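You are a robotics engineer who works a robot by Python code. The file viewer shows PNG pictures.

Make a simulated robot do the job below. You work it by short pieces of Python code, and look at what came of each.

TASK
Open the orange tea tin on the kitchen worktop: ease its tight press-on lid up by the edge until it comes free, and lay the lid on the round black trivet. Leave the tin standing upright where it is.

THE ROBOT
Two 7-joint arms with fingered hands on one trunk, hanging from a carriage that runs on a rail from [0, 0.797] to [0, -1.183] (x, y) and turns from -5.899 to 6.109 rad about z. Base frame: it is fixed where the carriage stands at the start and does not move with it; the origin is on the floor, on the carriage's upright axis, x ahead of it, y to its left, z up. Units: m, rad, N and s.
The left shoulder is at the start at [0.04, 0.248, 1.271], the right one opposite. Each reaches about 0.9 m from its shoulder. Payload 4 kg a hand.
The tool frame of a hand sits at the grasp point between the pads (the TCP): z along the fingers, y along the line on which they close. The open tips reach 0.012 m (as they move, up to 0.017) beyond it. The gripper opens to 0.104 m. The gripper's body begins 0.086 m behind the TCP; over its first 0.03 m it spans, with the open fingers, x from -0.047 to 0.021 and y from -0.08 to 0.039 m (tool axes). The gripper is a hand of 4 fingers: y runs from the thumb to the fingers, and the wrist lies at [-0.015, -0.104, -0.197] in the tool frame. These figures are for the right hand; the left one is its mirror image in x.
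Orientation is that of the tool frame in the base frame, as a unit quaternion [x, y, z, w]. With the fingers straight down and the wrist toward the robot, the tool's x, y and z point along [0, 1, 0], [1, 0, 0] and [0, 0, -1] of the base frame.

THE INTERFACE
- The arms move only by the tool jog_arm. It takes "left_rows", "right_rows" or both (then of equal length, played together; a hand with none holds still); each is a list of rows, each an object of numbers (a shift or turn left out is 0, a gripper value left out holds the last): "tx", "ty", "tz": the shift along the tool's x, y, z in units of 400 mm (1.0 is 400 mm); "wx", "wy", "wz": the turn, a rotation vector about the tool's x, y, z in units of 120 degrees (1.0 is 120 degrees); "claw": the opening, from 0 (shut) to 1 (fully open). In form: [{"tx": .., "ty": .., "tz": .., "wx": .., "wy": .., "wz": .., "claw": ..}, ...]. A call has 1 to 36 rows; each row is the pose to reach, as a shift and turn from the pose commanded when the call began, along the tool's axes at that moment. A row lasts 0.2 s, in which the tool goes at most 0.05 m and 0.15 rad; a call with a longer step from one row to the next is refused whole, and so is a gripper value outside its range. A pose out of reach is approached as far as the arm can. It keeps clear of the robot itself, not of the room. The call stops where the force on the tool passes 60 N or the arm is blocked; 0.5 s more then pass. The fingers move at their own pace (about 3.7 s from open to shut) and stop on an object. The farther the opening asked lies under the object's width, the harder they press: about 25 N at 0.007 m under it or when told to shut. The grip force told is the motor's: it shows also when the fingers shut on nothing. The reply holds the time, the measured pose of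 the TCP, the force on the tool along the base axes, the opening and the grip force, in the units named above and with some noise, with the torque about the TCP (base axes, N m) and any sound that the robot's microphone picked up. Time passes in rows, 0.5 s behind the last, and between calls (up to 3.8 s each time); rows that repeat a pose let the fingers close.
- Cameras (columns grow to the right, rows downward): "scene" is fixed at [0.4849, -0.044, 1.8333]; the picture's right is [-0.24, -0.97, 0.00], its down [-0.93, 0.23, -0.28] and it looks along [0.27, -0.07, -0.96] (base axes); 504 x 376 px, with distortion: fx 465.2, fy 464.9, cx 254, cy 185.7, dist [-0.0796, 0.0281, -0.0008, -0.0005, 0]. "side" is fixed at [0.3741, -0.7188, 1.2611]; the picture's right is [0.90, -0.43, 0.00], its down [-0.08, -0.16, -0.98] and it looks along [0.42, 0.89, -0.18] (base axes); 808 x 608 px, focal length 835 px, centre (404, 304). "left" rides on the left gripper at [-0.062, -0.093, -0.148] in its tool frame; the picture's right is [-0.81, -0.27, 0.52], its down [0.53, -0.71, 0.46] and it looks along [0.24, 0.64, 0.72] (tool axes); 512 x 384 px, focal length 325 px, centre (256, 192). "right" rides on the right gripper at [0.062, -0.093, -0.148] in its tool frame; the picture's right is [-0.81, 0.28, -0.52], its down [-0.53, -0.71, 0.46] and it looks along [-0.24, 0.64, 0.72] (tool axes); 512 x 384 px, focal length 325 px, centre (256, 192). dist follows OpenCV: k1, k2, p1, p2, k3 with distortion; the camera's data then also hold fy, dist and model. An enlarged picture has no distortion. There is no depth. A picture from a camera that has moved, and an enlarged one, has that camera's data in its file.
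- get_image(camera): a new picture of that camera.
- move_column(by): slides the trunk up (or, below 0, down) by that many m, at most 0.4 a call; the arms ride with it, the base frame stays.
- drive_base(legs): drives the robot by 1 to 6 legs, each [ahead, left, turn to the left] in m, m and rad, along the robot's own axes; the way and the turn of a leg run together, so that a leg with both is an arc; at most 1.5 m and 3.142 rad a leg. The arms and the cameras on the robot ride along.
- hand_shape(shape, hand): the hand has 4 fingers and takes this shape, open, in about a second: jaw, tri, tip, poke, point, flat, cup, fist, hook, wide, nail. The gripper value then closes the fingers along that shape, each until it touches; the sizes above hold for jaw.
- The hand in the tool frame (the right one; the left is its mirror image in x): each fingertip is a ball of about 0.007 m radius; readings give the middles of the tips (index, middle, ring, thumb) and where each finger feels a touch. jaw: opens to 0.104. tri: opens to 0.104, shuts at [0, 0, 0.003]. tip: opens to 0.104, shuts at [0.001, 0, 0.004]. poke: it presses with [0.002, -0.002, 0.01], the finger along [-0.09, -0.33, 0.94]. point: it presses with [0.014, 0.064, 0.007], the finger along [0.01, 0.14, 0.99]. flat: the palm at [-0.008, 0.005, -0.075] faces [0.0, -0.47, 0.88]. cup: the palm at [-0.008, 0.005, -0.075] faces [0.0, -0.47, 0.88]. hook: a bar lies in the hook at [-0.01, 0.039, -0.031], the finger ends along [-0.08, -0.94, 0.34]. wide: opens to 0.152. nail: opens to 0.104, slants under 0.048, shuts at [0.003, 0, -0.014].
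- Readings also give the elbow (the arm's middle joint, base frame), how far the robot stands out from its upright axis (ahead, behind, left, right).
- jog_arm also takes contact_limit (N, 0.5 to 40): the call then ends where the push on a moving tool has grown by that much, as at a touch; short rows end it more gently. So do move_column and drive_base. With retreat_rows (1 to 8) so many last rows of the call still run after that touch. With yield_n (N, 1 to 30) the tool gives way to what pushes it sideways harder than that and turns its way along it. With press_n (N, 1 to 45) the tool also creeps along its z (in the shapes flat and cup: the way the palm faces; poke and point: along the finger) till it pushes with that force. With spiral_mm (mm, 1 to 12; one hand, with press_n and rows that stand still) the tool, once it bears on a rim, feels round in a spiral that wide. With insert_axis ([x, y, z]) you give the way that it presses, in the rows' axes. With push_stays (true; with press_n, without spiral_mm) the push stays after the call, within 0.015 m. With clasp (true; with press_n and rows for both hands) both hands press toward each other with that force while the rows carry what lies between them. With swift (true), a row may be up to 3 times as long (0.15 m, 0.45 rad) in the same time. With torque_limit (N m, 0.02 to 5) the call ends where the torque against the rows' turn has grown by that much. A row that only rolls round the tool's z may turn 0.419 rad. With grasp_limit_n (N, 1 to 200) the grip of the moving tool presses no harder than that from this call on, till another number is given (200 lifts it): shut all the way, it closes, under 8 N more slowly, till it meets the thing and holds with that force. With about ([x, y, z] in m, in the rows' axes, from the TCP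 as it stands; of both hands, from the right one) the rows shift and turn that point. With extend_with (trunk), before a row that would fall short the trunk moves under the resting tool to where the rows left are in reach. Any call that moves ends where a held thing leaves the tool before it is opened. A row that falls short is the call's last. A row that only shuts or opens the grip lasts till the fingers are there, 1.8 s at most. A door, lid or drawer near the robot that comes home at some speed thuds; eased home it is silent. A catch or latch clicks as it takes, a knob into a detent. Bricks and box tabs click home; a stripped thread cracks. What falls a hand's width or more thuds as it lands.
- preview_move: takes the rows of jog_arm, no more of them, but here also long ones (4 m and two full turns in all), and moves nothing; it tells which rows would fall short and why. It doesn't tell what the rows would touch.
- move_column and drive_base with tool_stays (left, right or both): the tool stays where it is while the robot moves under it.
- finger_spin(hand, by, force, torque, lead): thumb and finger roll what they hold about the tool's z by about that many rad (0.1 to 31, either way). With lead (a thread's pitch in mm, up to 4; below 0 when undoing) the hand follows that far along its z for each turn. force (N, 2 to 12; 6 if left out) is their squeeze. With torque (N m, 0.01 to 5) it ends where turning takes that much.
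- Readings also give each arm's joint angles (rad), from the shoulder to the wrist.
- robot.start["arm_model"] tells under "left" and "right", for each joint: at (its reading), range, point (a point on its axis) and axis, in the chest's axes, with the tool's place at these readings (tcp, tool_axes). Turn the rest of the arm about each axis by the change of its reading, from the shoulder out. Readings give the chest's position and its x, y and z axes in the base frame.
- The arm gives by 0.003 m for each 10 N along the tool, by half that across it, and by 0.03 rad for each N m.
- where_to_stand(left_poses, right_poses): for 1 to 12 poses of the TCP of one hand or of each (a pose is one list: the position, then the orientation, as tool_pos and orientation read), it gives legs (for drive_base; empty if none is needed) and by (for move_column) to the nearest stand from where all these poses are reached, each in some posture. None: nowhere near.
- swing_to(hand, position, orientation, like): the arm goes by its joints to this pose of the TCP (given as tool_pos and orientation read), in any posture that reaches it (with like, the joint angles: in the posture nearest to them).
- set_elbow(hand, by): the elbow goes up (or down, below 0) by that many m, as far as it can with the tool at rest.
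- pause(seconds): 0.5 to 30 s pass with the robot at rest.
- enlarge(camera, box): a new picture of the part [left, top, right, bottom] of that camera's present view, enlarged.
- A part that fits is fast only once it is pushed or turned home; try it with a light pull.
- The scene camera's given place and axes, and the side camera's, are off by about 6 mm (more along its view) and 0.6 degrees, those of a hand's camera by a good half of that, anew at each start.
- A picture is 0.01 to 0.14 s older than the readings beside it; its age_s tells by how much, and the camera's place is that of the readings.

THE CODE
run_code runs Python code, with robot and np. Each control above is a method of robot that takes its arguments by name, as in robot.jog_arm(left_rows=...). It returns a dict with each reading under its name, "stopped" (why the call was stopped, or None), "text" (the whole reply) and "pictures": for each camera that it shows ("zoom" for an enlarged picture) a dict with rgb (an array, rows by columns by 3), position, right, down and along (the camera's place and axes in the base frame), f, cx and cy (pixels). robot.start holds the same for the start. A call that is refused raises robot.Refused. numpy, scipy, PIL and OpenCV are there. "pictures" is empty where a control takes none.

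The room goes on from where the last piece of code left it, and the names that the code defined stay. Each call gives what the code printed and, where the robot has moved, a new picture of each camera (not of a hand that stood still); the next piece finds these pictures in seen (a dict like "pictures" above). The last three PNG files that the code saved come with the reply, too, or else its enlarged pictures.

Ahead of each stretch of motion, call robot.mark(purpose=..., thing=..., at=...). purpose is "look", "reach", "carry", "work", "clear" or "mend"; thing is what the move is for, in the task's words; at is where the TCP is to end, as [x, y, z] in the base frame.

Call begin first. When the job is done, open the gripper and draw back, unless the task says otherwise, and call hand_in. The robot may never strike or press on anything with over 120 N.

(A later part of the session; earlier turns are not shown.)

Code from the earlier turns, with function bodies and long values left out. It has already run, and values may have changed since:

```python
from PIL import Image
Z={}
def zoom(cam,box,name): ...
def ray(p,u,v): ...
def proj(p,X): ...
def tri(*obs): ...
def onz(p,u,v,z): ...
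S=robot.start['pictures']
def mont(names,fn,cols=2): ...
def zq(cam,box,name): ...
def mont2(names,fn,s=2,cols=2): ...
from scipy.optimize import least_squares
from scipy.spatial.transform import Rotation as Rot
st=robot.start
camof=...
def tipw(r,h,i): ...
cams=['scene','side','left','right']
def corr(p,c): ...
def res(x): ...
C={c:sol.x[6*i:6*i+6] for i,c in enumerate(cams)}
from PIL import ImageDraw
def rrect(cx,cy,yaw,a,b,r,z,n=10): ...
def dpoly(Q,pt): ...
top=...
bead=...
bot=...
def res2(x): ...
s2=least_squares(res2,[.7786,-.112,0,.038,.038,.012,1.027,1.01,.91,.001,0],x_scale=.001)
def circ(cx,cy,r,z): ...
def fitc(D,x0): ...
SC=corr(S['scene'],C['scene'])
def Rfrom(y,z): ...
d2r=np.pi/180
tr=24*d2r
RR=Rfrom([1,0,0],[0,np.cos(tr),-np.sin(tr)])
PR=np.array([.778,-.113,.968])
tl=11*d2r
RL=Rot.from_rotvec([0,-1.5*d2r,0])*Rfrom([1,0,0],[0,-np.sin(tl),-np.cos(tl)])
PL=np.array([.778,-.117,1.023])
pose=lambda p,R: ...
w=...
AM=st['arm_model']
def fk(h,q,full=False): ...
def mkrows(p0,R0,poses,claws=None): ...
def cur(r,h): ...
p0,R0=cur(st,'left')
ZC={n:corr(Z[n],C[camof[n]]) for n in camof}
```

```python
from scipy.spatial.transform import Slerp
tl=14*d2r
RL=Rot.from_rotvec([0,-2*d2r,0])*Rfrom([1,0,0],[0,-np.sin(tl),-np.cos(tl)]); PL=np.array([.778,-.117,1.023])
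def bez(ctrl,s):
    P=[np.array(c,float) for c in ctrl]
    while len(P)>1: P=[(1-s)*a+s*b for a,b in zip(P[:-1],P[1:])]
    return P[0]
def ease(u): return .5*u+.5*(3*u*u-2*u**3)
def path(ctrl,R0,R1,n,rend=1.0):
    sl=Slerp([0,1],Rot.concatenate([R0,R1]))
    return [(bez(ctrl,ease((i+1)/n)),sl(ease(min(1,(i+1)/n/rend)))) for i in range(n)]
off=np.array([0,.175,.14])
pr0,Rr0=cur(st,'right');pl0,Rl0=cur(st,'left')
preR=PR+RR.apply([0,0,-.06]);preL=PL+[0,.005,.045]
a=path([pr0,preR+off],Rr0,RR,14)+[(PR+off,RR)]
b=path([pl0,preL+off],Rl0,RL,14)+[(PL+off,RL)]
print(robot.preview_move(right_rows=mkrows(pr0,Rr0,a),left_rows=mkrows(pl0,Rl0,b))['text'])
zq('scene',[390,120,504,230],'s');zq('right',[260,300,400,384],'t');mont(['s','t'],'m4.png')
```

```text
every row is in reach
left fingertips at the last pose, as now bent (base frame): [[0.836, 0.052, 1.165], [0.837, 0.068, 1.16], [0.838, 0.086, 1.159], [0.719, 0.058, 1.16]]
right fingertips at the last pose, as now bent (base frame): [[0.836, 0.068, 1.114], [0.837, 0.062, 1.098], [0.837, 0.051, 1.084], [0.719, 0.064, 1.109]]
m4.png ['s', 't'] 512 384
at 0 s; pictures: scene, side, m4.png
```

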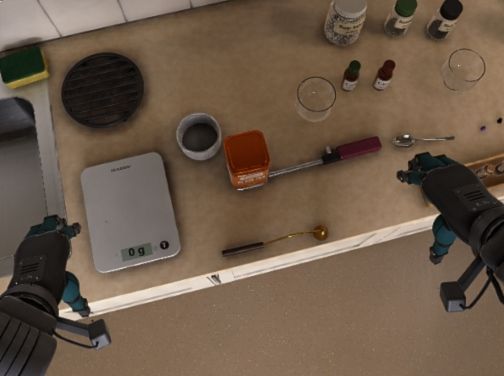

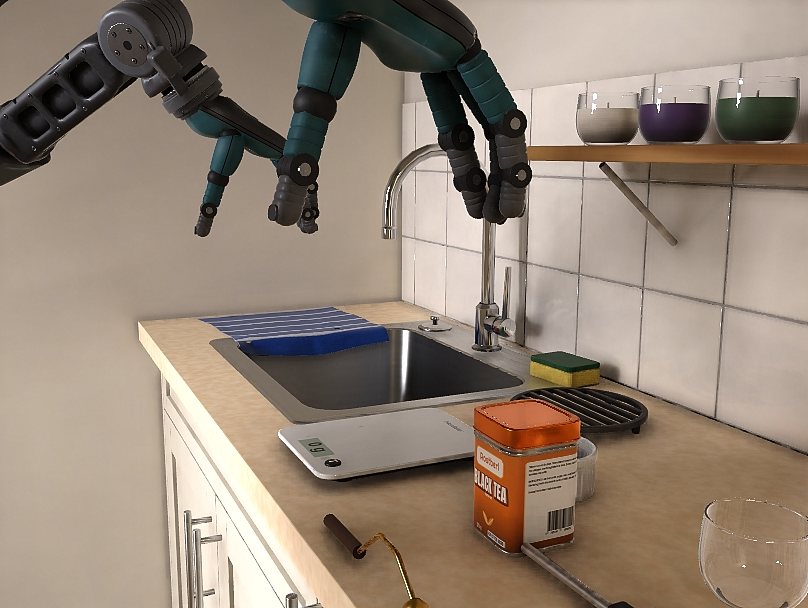

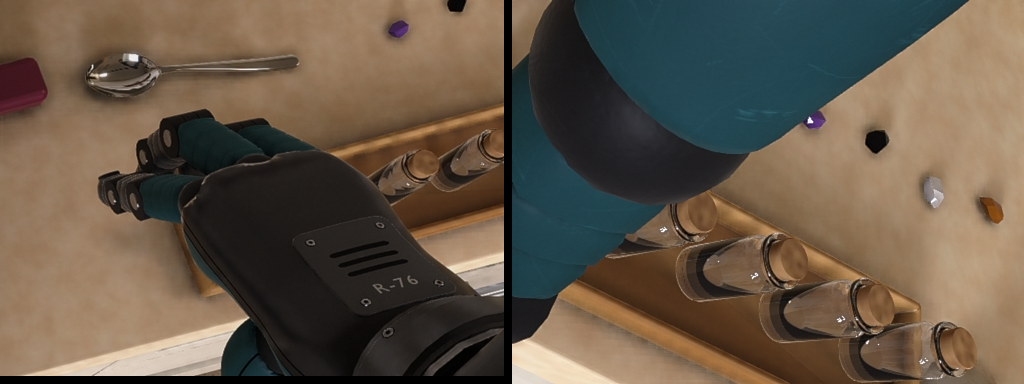

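```python
robot.mark(purpose='reach',thing='orange tea tin',at=[float(v) for v in PR])
r=robot.drive_base(legs=[[0,-.175,0]],tool_stays='right');print(r['text'])
if r['stopped'] is None:
    r=robot.move_column(by=-.14,tool_stays='left');print(r['text'])
```

```text
clock: 4.3
left_tool_pos: [0.6129, -0.0032, 1.1811]
left_orientation: [0.707, 0.707, 0.0, -0.001]
left_wrist_force: [0.3, 1.0, 0.1]
left_moment: [-0.02, -0.02, 0.01]
left_opening: 0.1037
left_gripper_force: 0.0
left_shape: jaw
left_fingertips: [[-0.0058, 0.057, 0.0027], [0.011, 0.0597, 0.004], [0.0272, 0.0602, 0.0002], [0.0, -0.0592, 0.0022]]
left_joint angles: [1.377, 0.695, -1.033, 1.735, 0.958, -1.597, 0.857]
left_elbow: [0.3017, 0.2596, 1.2333]
right_tool_pos: [0.5606, -0.3, 1.2315]
right_orientation: [0.707, 0.707, -0.001, 0.0]
right_wrist_force: [0.0, 0.1, -0.3]
right_moment: [-0.01, -0.04, -0.01]
right_opening: 0.1038
right_gripper_force: 0.2
right_shape: jaw
right_fingertips: [[0.0059, 0.0587, 0.0031], [-0.0106, 0.0583, 0.0044], [-0.0285, 0.0595, 0.0], [-0.0003, -0.0587, 0.0021]]
right_joint angles: [1.396, 0.576, -0.922, 1.838, -2.197, 1.826, -2.19]
right_elbow: [0.32, -0.5802, 1.2365]
trunk travel left (down, up): [-0.553, 0.21]
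robot x, y, heading: [-0.001, -0.177, 0.006]
stands out: [0.689, 0.094, 0.517, 0.484]
chest position: [-0.0013, -0.1763, 1.2705]
chest axes: [[1.0, 0.0001, 0.0], [-0.0001, 1.0, 0.0001], [0.0, -0.0001, 1.0]]
clock: 7.0
left_tool_pos: [0.6128, -0.0053, 1.1821]
left_orientation: [0.707, 0.707, 0.0, -0.001]
left_wrist_force: [0.2, 0.6, -1.0]
left_moment: [0.03, 0.02, 0.0]
left_opening: 0.1037
left_gripper_force: 0.0
left_shape: jaw
left_fingertips: [[-0.0058, 0.057, 0.0027], [0.011, 0.0597, 0.004], [0.0272, 0.0602, 0.0002], [0.0, -0.0592, 0.0022]]
left_joint angles: [1.635, 0.567, -0.963, 1.517, 1.065, -1.782, 0.744]
left_elbow: [0.3239, 0.2248, 1.1711]
right_tool_pos: [0.5621, -0.3, 1.0921]
right_orientation: [0.707, 0.707, -0.001, 0.0]
right_wrist_force: [-0.6, 0.1, 0.7]
right_moment: [0.0, -0.02, -0.02]
right_opening: 0.1038
right_gripper_force: 0.0
right_shape: jaw
right_fingertips: [[0.0059, 0.0587, 0.0031], [-0.0106, 0.0583, 0.0044], [-0.0285, 0.0595, 0.0], [-0.0003, -0.0587, 0.0021]]
right_joint angles: [1.396, 0.576, -0.92, 1.836, -2.196, 1.829, -2.192]
right_elbow: [0.325, -0.5796, 1.1004]
trunk travel left (down, up): [-0.413, 0.35]
robot x, y, heading: [-0.001, -0.1771, 0.006]
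stands out: [0.689, 0.094, 0.485, 0.484]
chest position: [-0.0008, -0.1765, 1.1315]
chest axes: [[1.0, 0.0, 0.0001], [0.0, 1.0, 0.0], [-0.0001, 0.0, 1.0]]
at 7 s; pictures: scene, right, left, side
```

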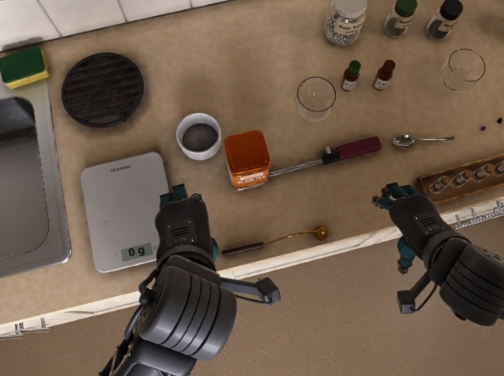

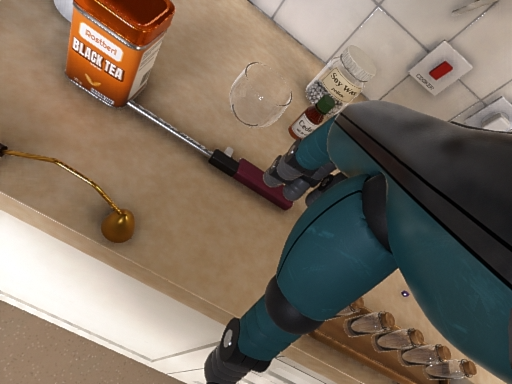

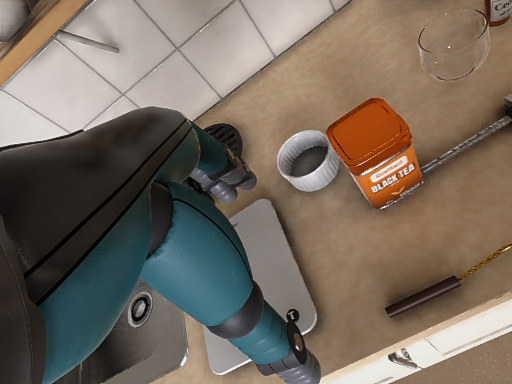

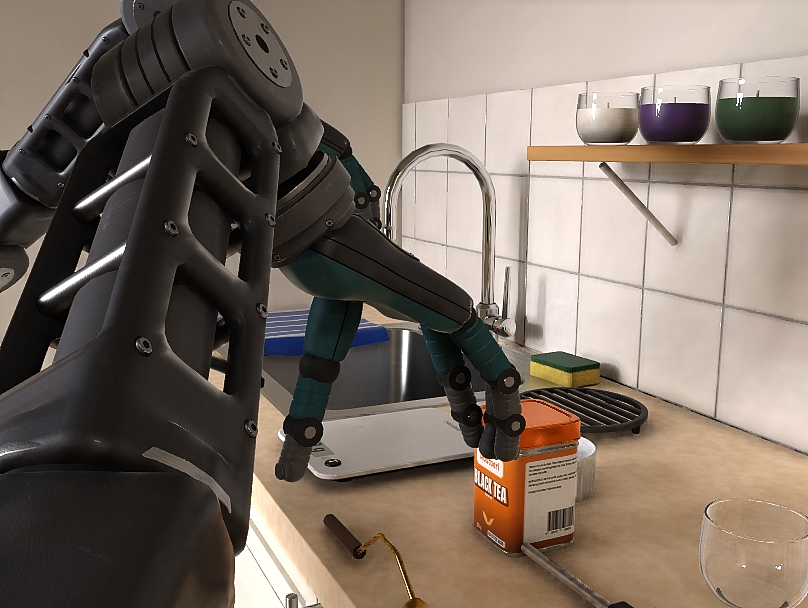

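```python
# hand-camera corrections kept in camera axes
def camR(p): return np.c_[p['right'],p['down'],p['along']]
CL={c:(camR(S[c]).T@C[c][:3],camR(S[c]).T@C[c][3:]) for c in cams}
def cc(p,cam): M=camR(p);return corr(p,np.r_[M@CL[cam][0],M@CL[cam][1]])
def tinlines(): return [rrect(.7781,-.1124,0,.0381,.0384,.0135,1.028),rrect(.7781,-.1124,0,.0381,.0384,.0135,1.011),rrect(.7781,-.1124,0,.0373,.0376,.013,.9126)]
def look(cam,X,half,name,lines=None,s=1,save=True):
    p=robot.get_image(camera=cam)['pictures'][cam];H,W=p['rgb'].shape[:2]
    u,v=proj(cc(p,cam),X)[0];hh=half*p['f']/((np.array(X)-p['position'])@p['along']);hh=min(hh,H/2);hw=hh*4/3
    u=np.clip(u,hw,W-hw);v=np.clip(v,hh,H-hh)
    z=zq(cam,[max(0,int(u-hw)),max(0,int(v-hh)),min(W,int(u+hw)),min(H,int(v+hh))],name);ZC[name]=cc(z,cam)
    im=Image.fromarray(z['rgb']);im=im.resize((im.width*s,im.height*s),Image.BICUBIC);d=ImageDraw.Draw(im)
    for L in lines or []: d.line([tuple(q) for q in proj(ZC[name],L)*s],fill=(0,255,0),width=1)
    if save: im.save(name+'.png')
look('left',[.778,-.112,.98],.085,'u',tinlines(),2);look('right',[.778,-.112,.97],.085,'v',tinlines(),2)
pr0,Rr0=cur(r,'right');pl0,Rl0=cur(r,'left')
preR=PR+RR.apply([0,0,-.06]);preL=PL+[0,.003,.04]
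a=path([pr0,[.70,-.27,1.06],PR+RR.apply([0,0,-.11])+[-.005,0,0],preR],Rr0,RR,16,.9)
b=path([pl0,[.72,-.06,1.16],preL+[-.005,.008,.04],preL],Rl0,RL,16,.9)
for (p,R),(p2,R2) in zip(a,b): print(p,p+R.apply([-.011,.074,-.04]),p2,np.linalg.norm(p+R.apply([.062,-.093,-.148])-p2-R2.apply([-.062,-.093,-.148])).round(3))
print(robot.preview_move(right_rows=mkrows(pr0,Rr0,a),left_rows=mkrows(pl0,Rl0,b))['text'])
```

```text
[ 0.5771 -0.2966  1.0885] [ 0.6511 -0.3094  1.1278] [ 0.6244 -0.0113  1.1795] 0.197
[ 0.5955 -0.2919  1.0837] [ 0.6695 -0.3072  1.1222] [ 0.6387 -0.0189  1.1758] 0.195
[ 0.6162 -0.286   1.0779] [ 0.6902 -0.3041  1.1151] [ 0.6546 -0.0277  1.1709] 0.192
[ 0.6381 -0.2788  1.071 ] [ 0.7121 -0.2999  1.1066] [ 0.6715 -0.0373  1.1647] 0.19
[ 0.6602 -0.2704  1.0634] [ 0.7343 -0.2947  1.0969] [ 0.6884 -0.0474  1.1573] 0.189
[ 0.6817 -0.2609  1.0551] [ 0.7558 -0.2884  1.0861] [ 0.7048 -0.0577  1.1488] 0.187
[ 0.7018 -0.2506  1.0465] [ 0.7758 -0.2811  1.0747] [ 0.72   -0.0677  1.1394] 0.186
[ 0.7199 -0.2398  1.0378] [ 0.7939 -0.2729  1.0628] [ 0.7337 -0.0772  1.1293] 0.186
[ 0.7356 -0.2286  1.0294] [ 0.8096 -0.264   1.051 ] [ 0.7455 -0.0858  1.1188] 0.186
[ 0.7486 -0.2175  1.0214] [ 0.8226 -0.2548  1.0396] [ 0.7553 -0.0933  1.1084] 0.187
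[ 0.7589 -0.2068  1.0141] [ 0.8329 -0.2455  1.0291] [ 0.7631 -0.0996  1.0984] 0.187
[ 0.7666 -0.1967  1.0078] [ 0.8406 -0.2364  1.0196] [ 0.769  -0.1047  1.089 ] 0.188
[ 0.7719 -0.1875  1.0024] [ 0.8459 -0.228   1.0115] [ 0.7731 -0.1085  1.0806] 0.188
[ 0.7753 -0.1795  0.9981] [ 0.8493 -0.2204  1.005 ] [ 0.7757 -0.1112  1.0734] 0.188
[ 0.7772 -0.1729  0.9948] [ 0.8512 -0.2139  1.001 ] [ 0.7773 -0.113   1.0675] 0.183
[ 0.778  -0.1678  0.9924] [ 0.852  -0.2088  0.9986] [ 0.778 -0.114  1.063] 0.177
every row is in reach
left fingertips at the last pose, as now bent (base frame): [[0.836, -0.12, 1.063], [0.838, -0.104, 1.058], [0.839, -0.086, 1.058], [0.719, -0.114, 1.058]]
right fingertips at the last pose, as now bent (base frame): [[0.836, -0.162, 0.997], [0.837, -0.168, 0.981], [0.837, -0.179, 0.967], [0.719, -0.166, 0.992]]
at 7 s; pictures: scene, side, u.png, v.png
```

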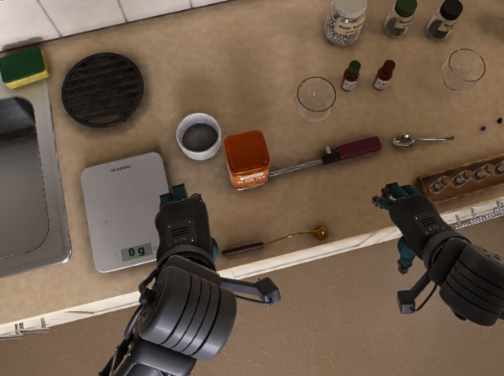

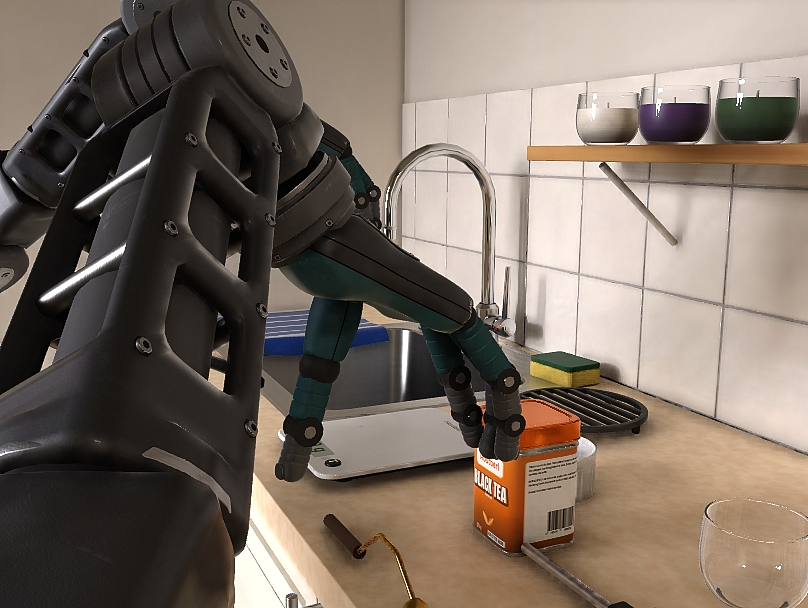

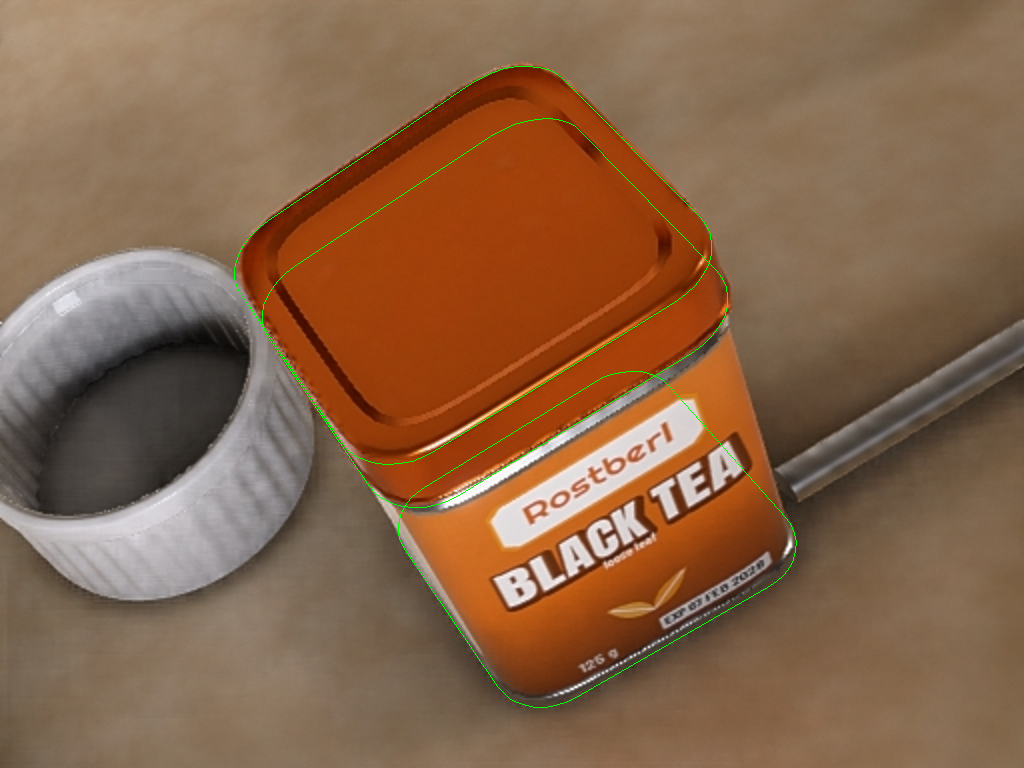

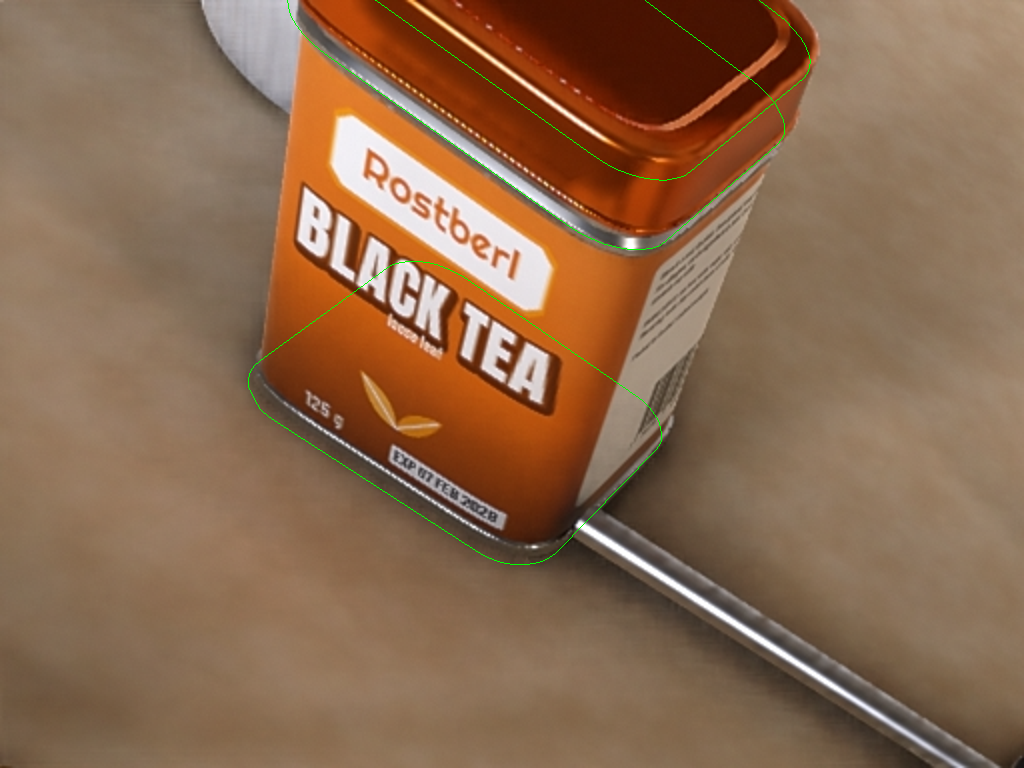

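```python
def show(r,hs=('left','right')):
    print('t',r.get('clock'),'stopped:',r['stopped'])
    for l in r['text'].split('\n'):
        if any(k in l for k in('joint','chest axes','stands out','trunk travel','_shape','clock')): continue
        if any(l.startswith(h) for h in('left','right') if h not in hs): continue
        print('  ',l)
PR[0]=.7795;PL[0]=.7795
preR=PR+RR.apply([0,0,-.06]);preL=PL+[0,.003,.04]
a=path([pr0,[.70,-.27,1.06],PR+RR.apply([0,0,-.11])+[-.005,0,0],preR],Rr0,RR,16,.9)
b=path([pl0,[.72,-.06,1.16],preL+[-.005,.008,.04],preL],Rl0,RL,16,.9)
robot.mark(purpose='reach',thing='orange tea tin',at=[float(v) for v in PR])
r=robot.jog_arm(right_rows=mkrows(pr0,Rr0,a),left_rows=mkrows(pl0,Rl0,b,[.93]*16));show(r)
print(r['left_joint angles'],r['right_joint angles'])
look('left',[.778,-.112,1.0],.085,'u',tinlines(),2);look('right',[.778,-.112,.98],.085,'v',tinlines(),2);look('side',[.778,-.112,1.0],.11,'w',tinlines(),1)
```

```text
t 10.5 stopped: None
   left_tool_pos: [0.7789, -0.1146, 1.0621]
   left_orientation: [0.705, 0.699, -0.074, 0.097]
   left_wrist_force: [-1.4, 1.0, -0.3]
   left_moment: [-0.01, 0.0, -0.01]
   left_opening: 0.0959
   left_gripper_force: 0.0
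   left_fingertips: [[-0.0055, 0.0519, 0.0054], [0.0113, 0.054, 0.0037], [0.0281, 0.0556, 0.0002], [0.0002, -0.0556, 0.0034]]
   left_elbow: [0.365, 0.089, 1.1363]
   right_tool_pos: [0.7796, -0.1671, 0.993]
   right_orientation: [0.593, 0.594, 0.383, -0.386]
   right_wrist_force: [-0.4, 0.3, -0.5]
   right_moment: [0.0, -0.01, 0.01]
   right_opening: 0.1038
   right_gripper_force: 0.1
   right_fingertips: [[0.0059, 0.0587, 0.0031], [-0.0106, 0.0583, 0.0044], [-0.0285, 0.0595, 0.0], [-0.0003, -0.0587, 0.0021]]
   right_elbow: [0.3384, -0.4516, 1.0062]
   robot x, y, heading: [-0.001, -0.1771, 0.006]
   chest position: [-0.001, -0.1765, 1.1315]
[1.531, 0.136, -0.976, 0.759, 0.937, -1.232, 0.593] [1.1, 0.131, -0.583, 0.831, -1.77, 0.78, -2.651]
at 11 s; pictures: scene, right, left, side, u.png, v.png, w.png
```

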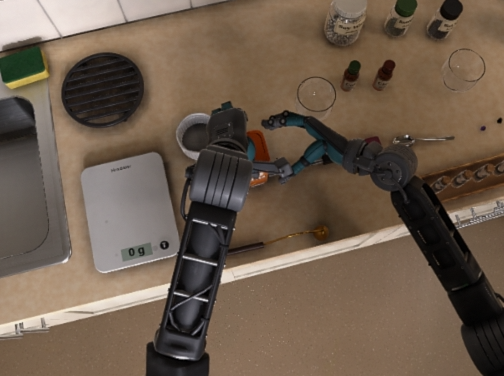

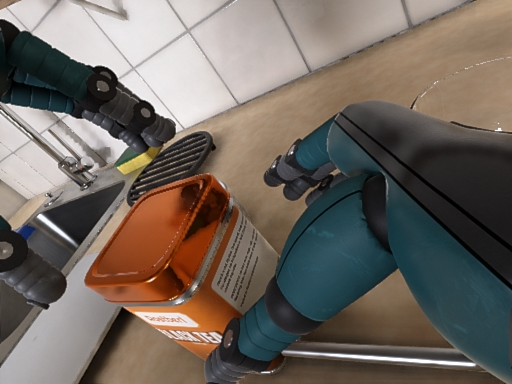

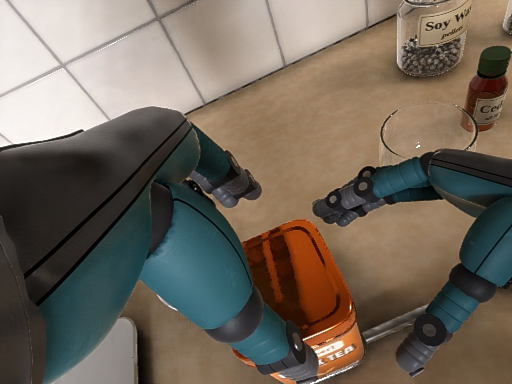

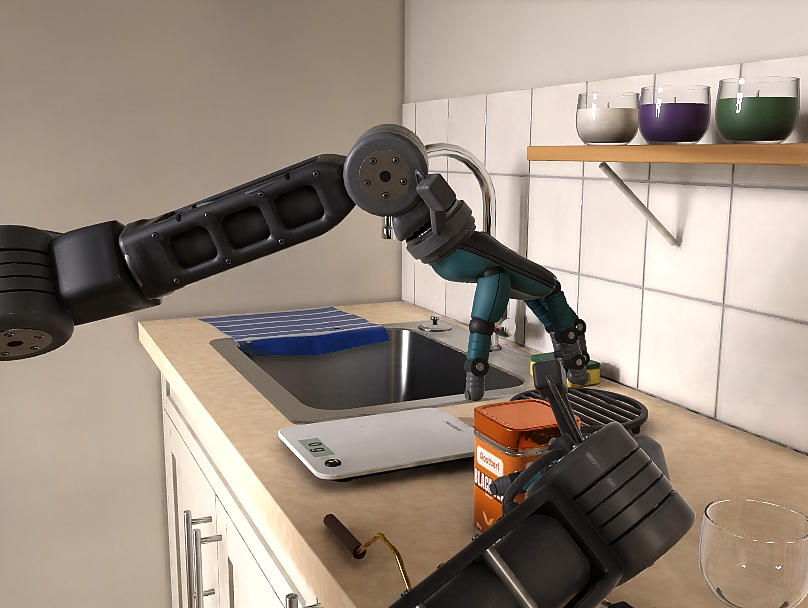

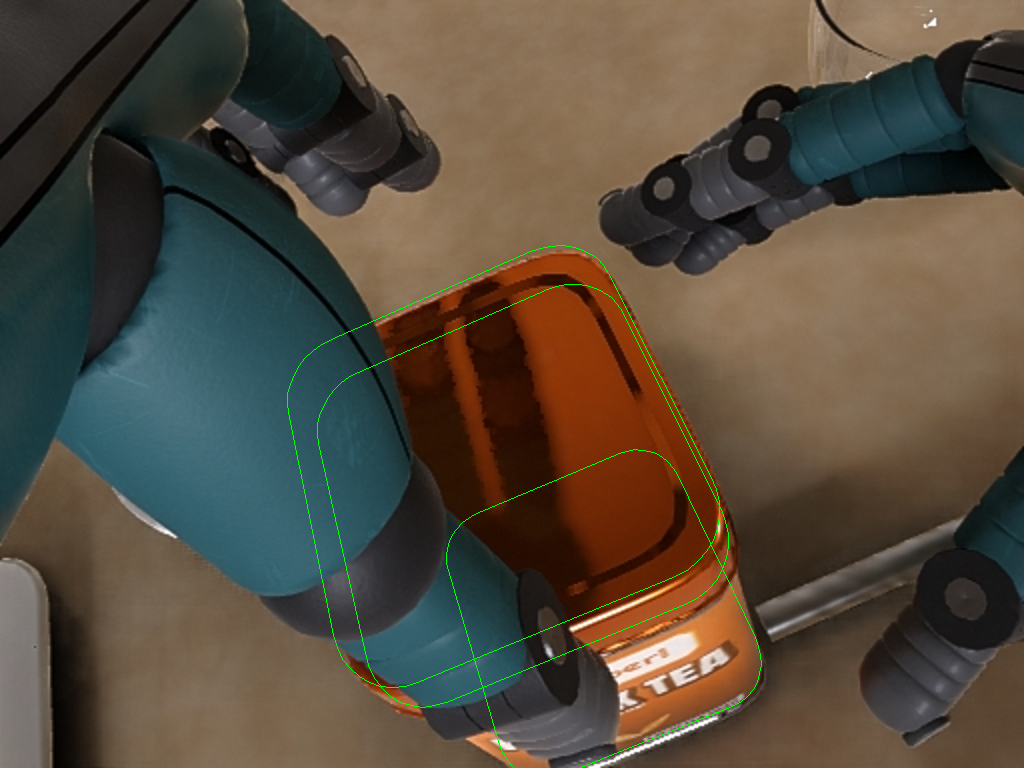

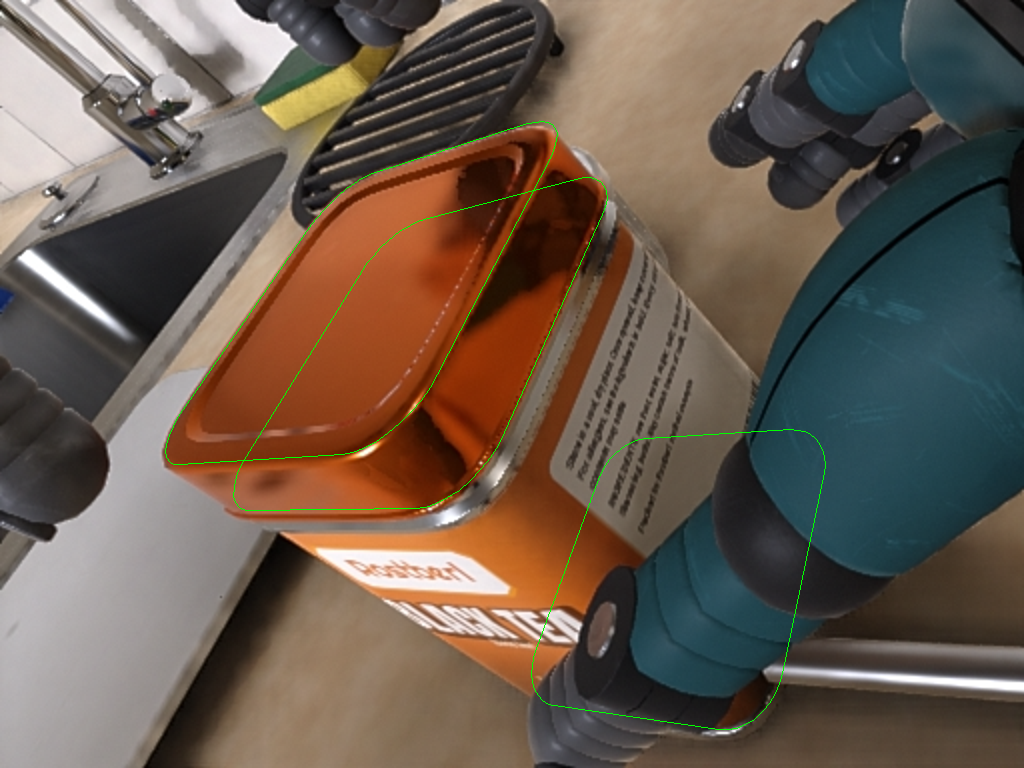

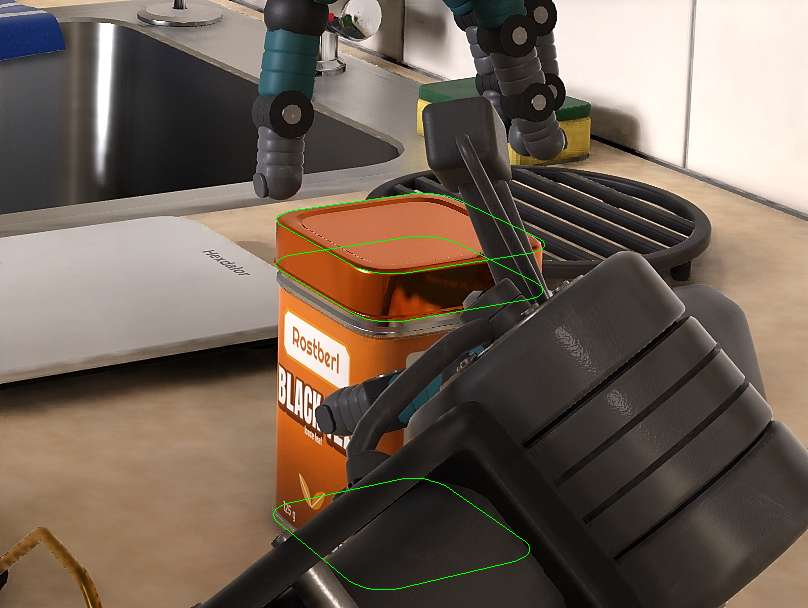

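```python
PR[0]=.778;PL[0]=.778
robot.mark(purpose='reach',thing='orange tea tin',at=[float(v) for v in PR])
a=path([preR,PR],RR,RR,6)+[(PR,RR)]*2
r=robot.jog_arm(right_rows=mkrows(preR,RR,a,[1,1,1,1,.96,.92,0,0]));show(r)
look('left',[.778,-.112,1.0],.085,'u',tinlines(),2);look('right',[.778,-.112,.99],.085,'v',tinlines(),2);look('side',[.778,-.112,1.0],.11,'w',tinlines(),1)
```

```text
t 14.0 stopped: None
   left_tool_pos: [0.779, -0.1136, 1.0639]
   left_orientation: [0.705, 0.699, -0.074, 0.097]
   left_wrist_force: [0.4, -0.4, -1.0]
   left_mean force: [0.18, 0.04, -0.21]
   left_moment: [0.0, -0.01, -0.01]
   left_opening: 0.0959
   left_gripper_force: 0.0
   left_fingertips: [[-0.0055, 0.0519, 0.0054], [0.0113, 0.054, 0.0037], [0.0281, 0.0556, 0.0002], [0.0002, -0.0556, 0.0034]]
   left_elbow: [0.365, 0.089, 1.1363]
   right_tool_pos: [0.7776, -0.1127, 0.9684]
   right_orientation: [0.59, 0.594, 0.387, -0.387]
   right_wrist_force: [0.2, 0.3, -1.3]
   right_mean force: [-0.2, -0.27, 0.22]
   right_moment: [0.03, 0.0, 0.0]
   right_opening: 0.0688
   right_gripper_force: 24.9
   right_fingertips: [[0.0056, 0.0454, 0.0068], [-0.011, 0.043, 0.0036], [-0.0278, 0.0427, 0.0003], [0.0001, -0.0393, 0.0027]]
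   right_touch: [[0.0074, 0.0384, -0.0206], [-0.0107, 0.0392, 0.0043], [-0.0279, 0.0379, -0.0001], [0.0011, -0.0351, 0.0032]]
   right_elbow: [0.3448, -0.4188, 1.0057]
   robot x, y, heading: [-0.001, -0.1771, 0.006]
   chest position: [-0.0009, -0.1765, 1.1315]
at 14 s; pictures: scene, right, side, u.png, v.png, w.png
```

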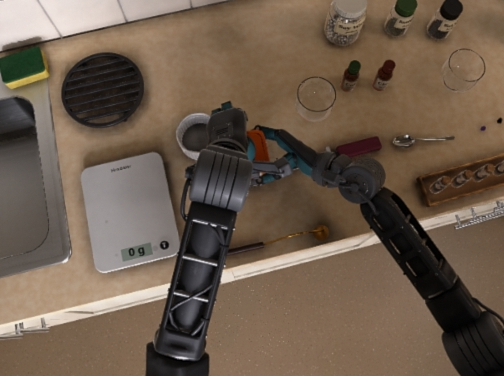

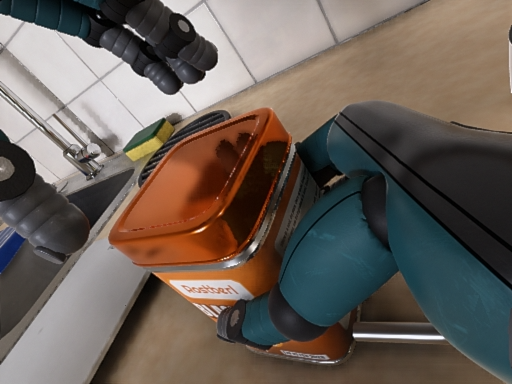

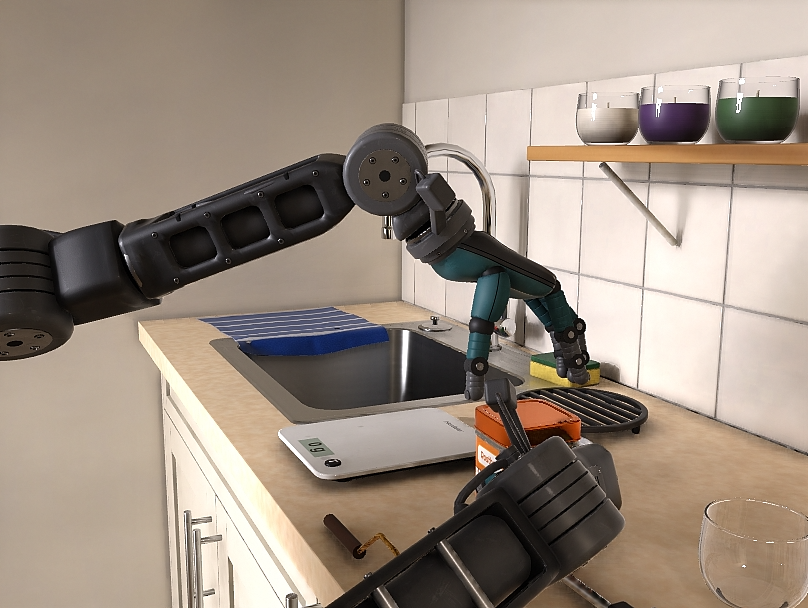

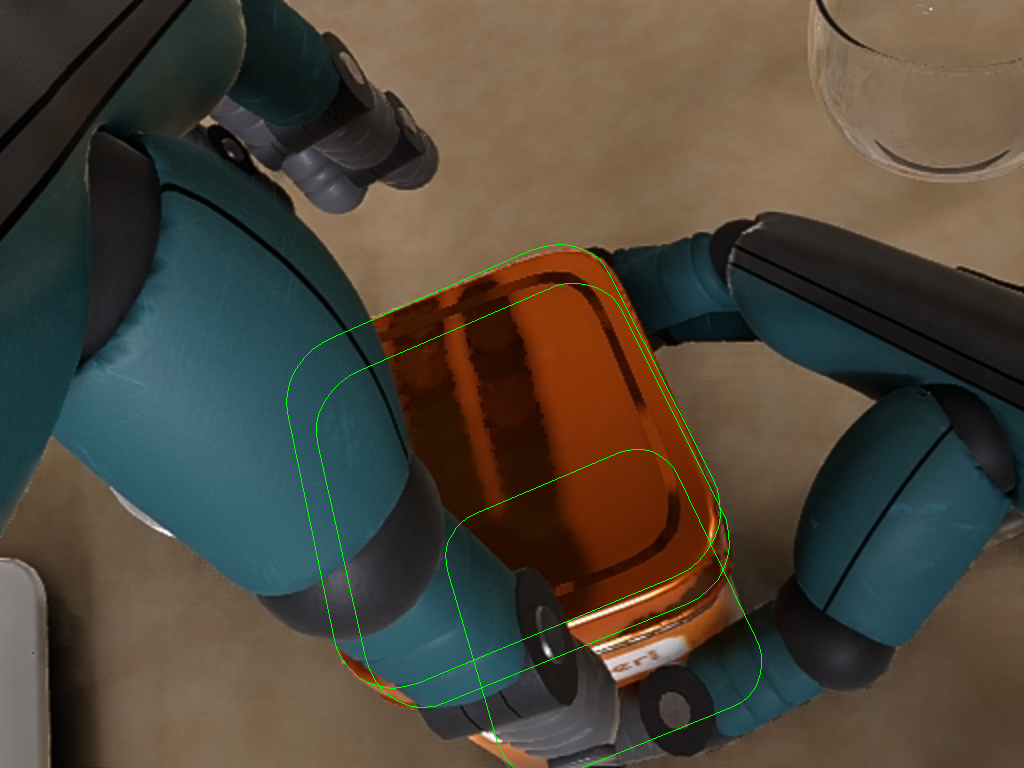

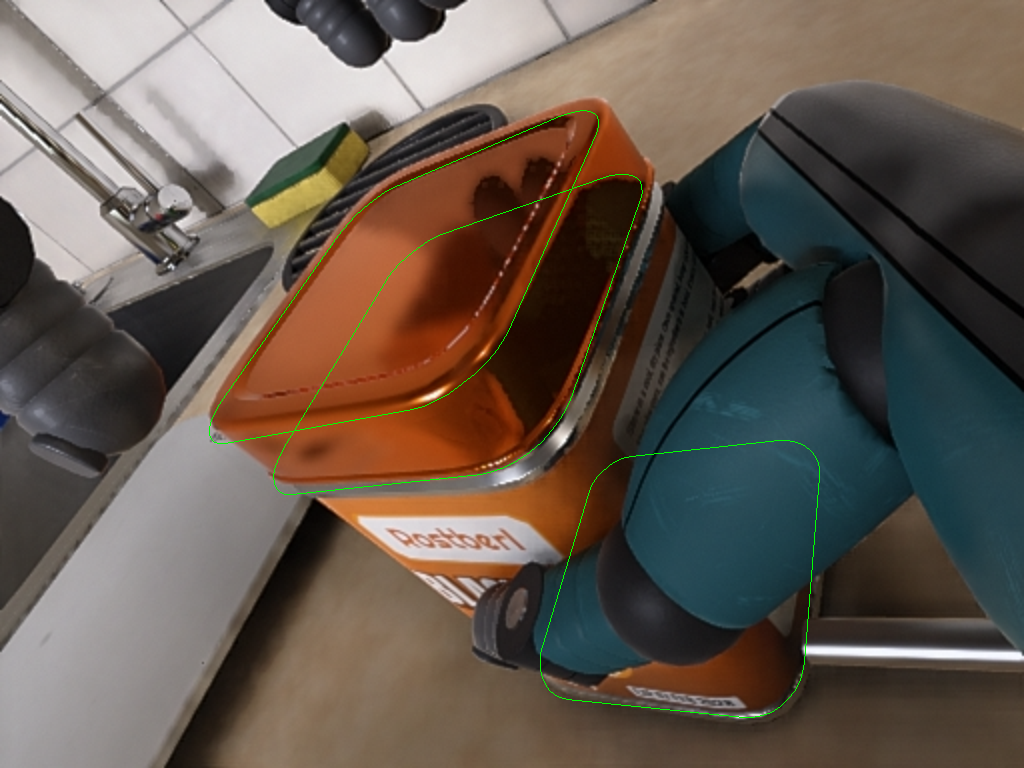

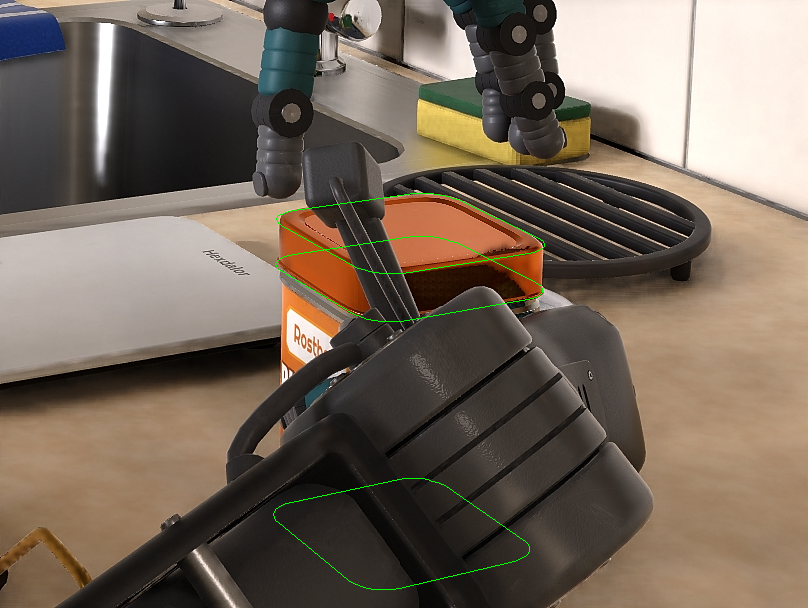

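```python
PL=np.array([.7785,-.1175,1.0228]);PR2=PR+[0,0,-.0015]
robot.mark(purpose='reach',thing='lid of the tea tin',at=[float(v) for v in PL])
b=path([preL,PL],RL,RL,5)+[(PL,RL)]*3
a=path([PR,PR2],RR,RR,5)+[(PR2,RR)]*3
r=robot.jog_arm(left_rows=mkrows(preL,RL,b,[.93]*5+[0,0,0]),right_rows=mkrows(PR,RR,a));show(r)
def touches(r,h):
    p,R=cur(r,h)
    print(h,'tips',[ (p+R.apply(t)).round(4).tolist() for t in r[h+'_fingertips']])
    print(h,'touch',[ (p+R.apply(t)).round(4).tolist() if t is not None else None for t in r.get(h+'_touch',[])])
touches(r,'left');touches(r,'right')
look('left',[.778,-.112,1.0],.085,'u',None,2);look('right',[.778,-.112,1.01],.07,'v',None,2);look('side',[.778,-.112,1.02],.06,'w',tinlines(),1)
```

```text
t 16.9 stopped: None
   left_tool_pos: [0.7784, -0.1177, 1.0231]
   left_orientation: [0.706, 0.698, -0.074, 0.096]
   left_wrist_force: [-1.5, 0.2, -1.0]
   left_mean force: [-1.92, -0.27, 0.68]
   left_moment: [0.02, 0.14, -0.14]
   left_opening: 0.0769
   left_gripper_force: 24.7
   left_fingertips: [[-0.006, 0.0496, 0.0057], [0.011, 0.0486, 0.0042], [0.0278, 0.047, 0.0001], [-0.001, -0.0433, 0.0025]]
   left_touch: [[-0.006, 0.0433, -0.0029], [0.0117, 0.0428, 0.0047], [0.0275, 0.0428, -0.0001], [-0.0005, -0.0392, 0.0034]]
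   left_elbow: [0.3649, 0.1, 1.1165]
   right_tool_pos: [0.7776, -0.1133, 0.9692]
   right_orientation: [0.59, 0.594, 0.386, -0.387]
   right_wrist_force: [1.3, 0.7, 2.6]
   right_mean force: [0.91, 1.12, 3.14]
   right_moment: [0.02, -0.02, 0.09]
   right_opening: 0.0663
   right_gripper_force: 24.9
   right_fingertips: [[0.0061, 0.0453, 0.0052], [-0.0113, 0.0447, 0.0039], [-0.0285, 0.044, 0.0002], [0.0001, -0.0393, 0.0027]]
   right_touch: [[0.0085, 0.0385, -0.02], [-0.0116, 0.0387, 0.0043], [-0.0266, 0.0386, -0.0001], [0.0008, -0.0338, 0.0027]]
   right_elbow: [0.3409, -0.4178, 1.0083]
   robot x, y, heading: [-0.001, -0.1771, 0.006]
   chest position: [-0.0007, -0.1764, 1.1317]
left tips [[0.8281, -0.1253, 1.0206], [0.8273, -0.1084, 1.018], [0.8258, -0.0911, 1.0179], [0.7352, -0.1189, 1.0195]]
left touch [[0.8215, -0.1232, 1.0287], [0.8215, -0.1078, 1.0171], [0.8216, -0.0913, 1.018], [0.7393, -0.1187, 1.0187]]
right tips [[0.8229, -0.1058, 0.9728], [0.8223, -0.114, 0.9574], [0.8217, -0.1243, 0.9431], [0.7383, -0.111, 0.9681]]
right touch [[0.8162, -0.128, 0.9851], [0.8163, -0.1138, 0.9569], [0.8163, -0.1239, 0.945], [0.7438, -0.1107, 0.9688]]
at 17 s; pictures: scene, left, side, u.png, v.png, w.png
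```

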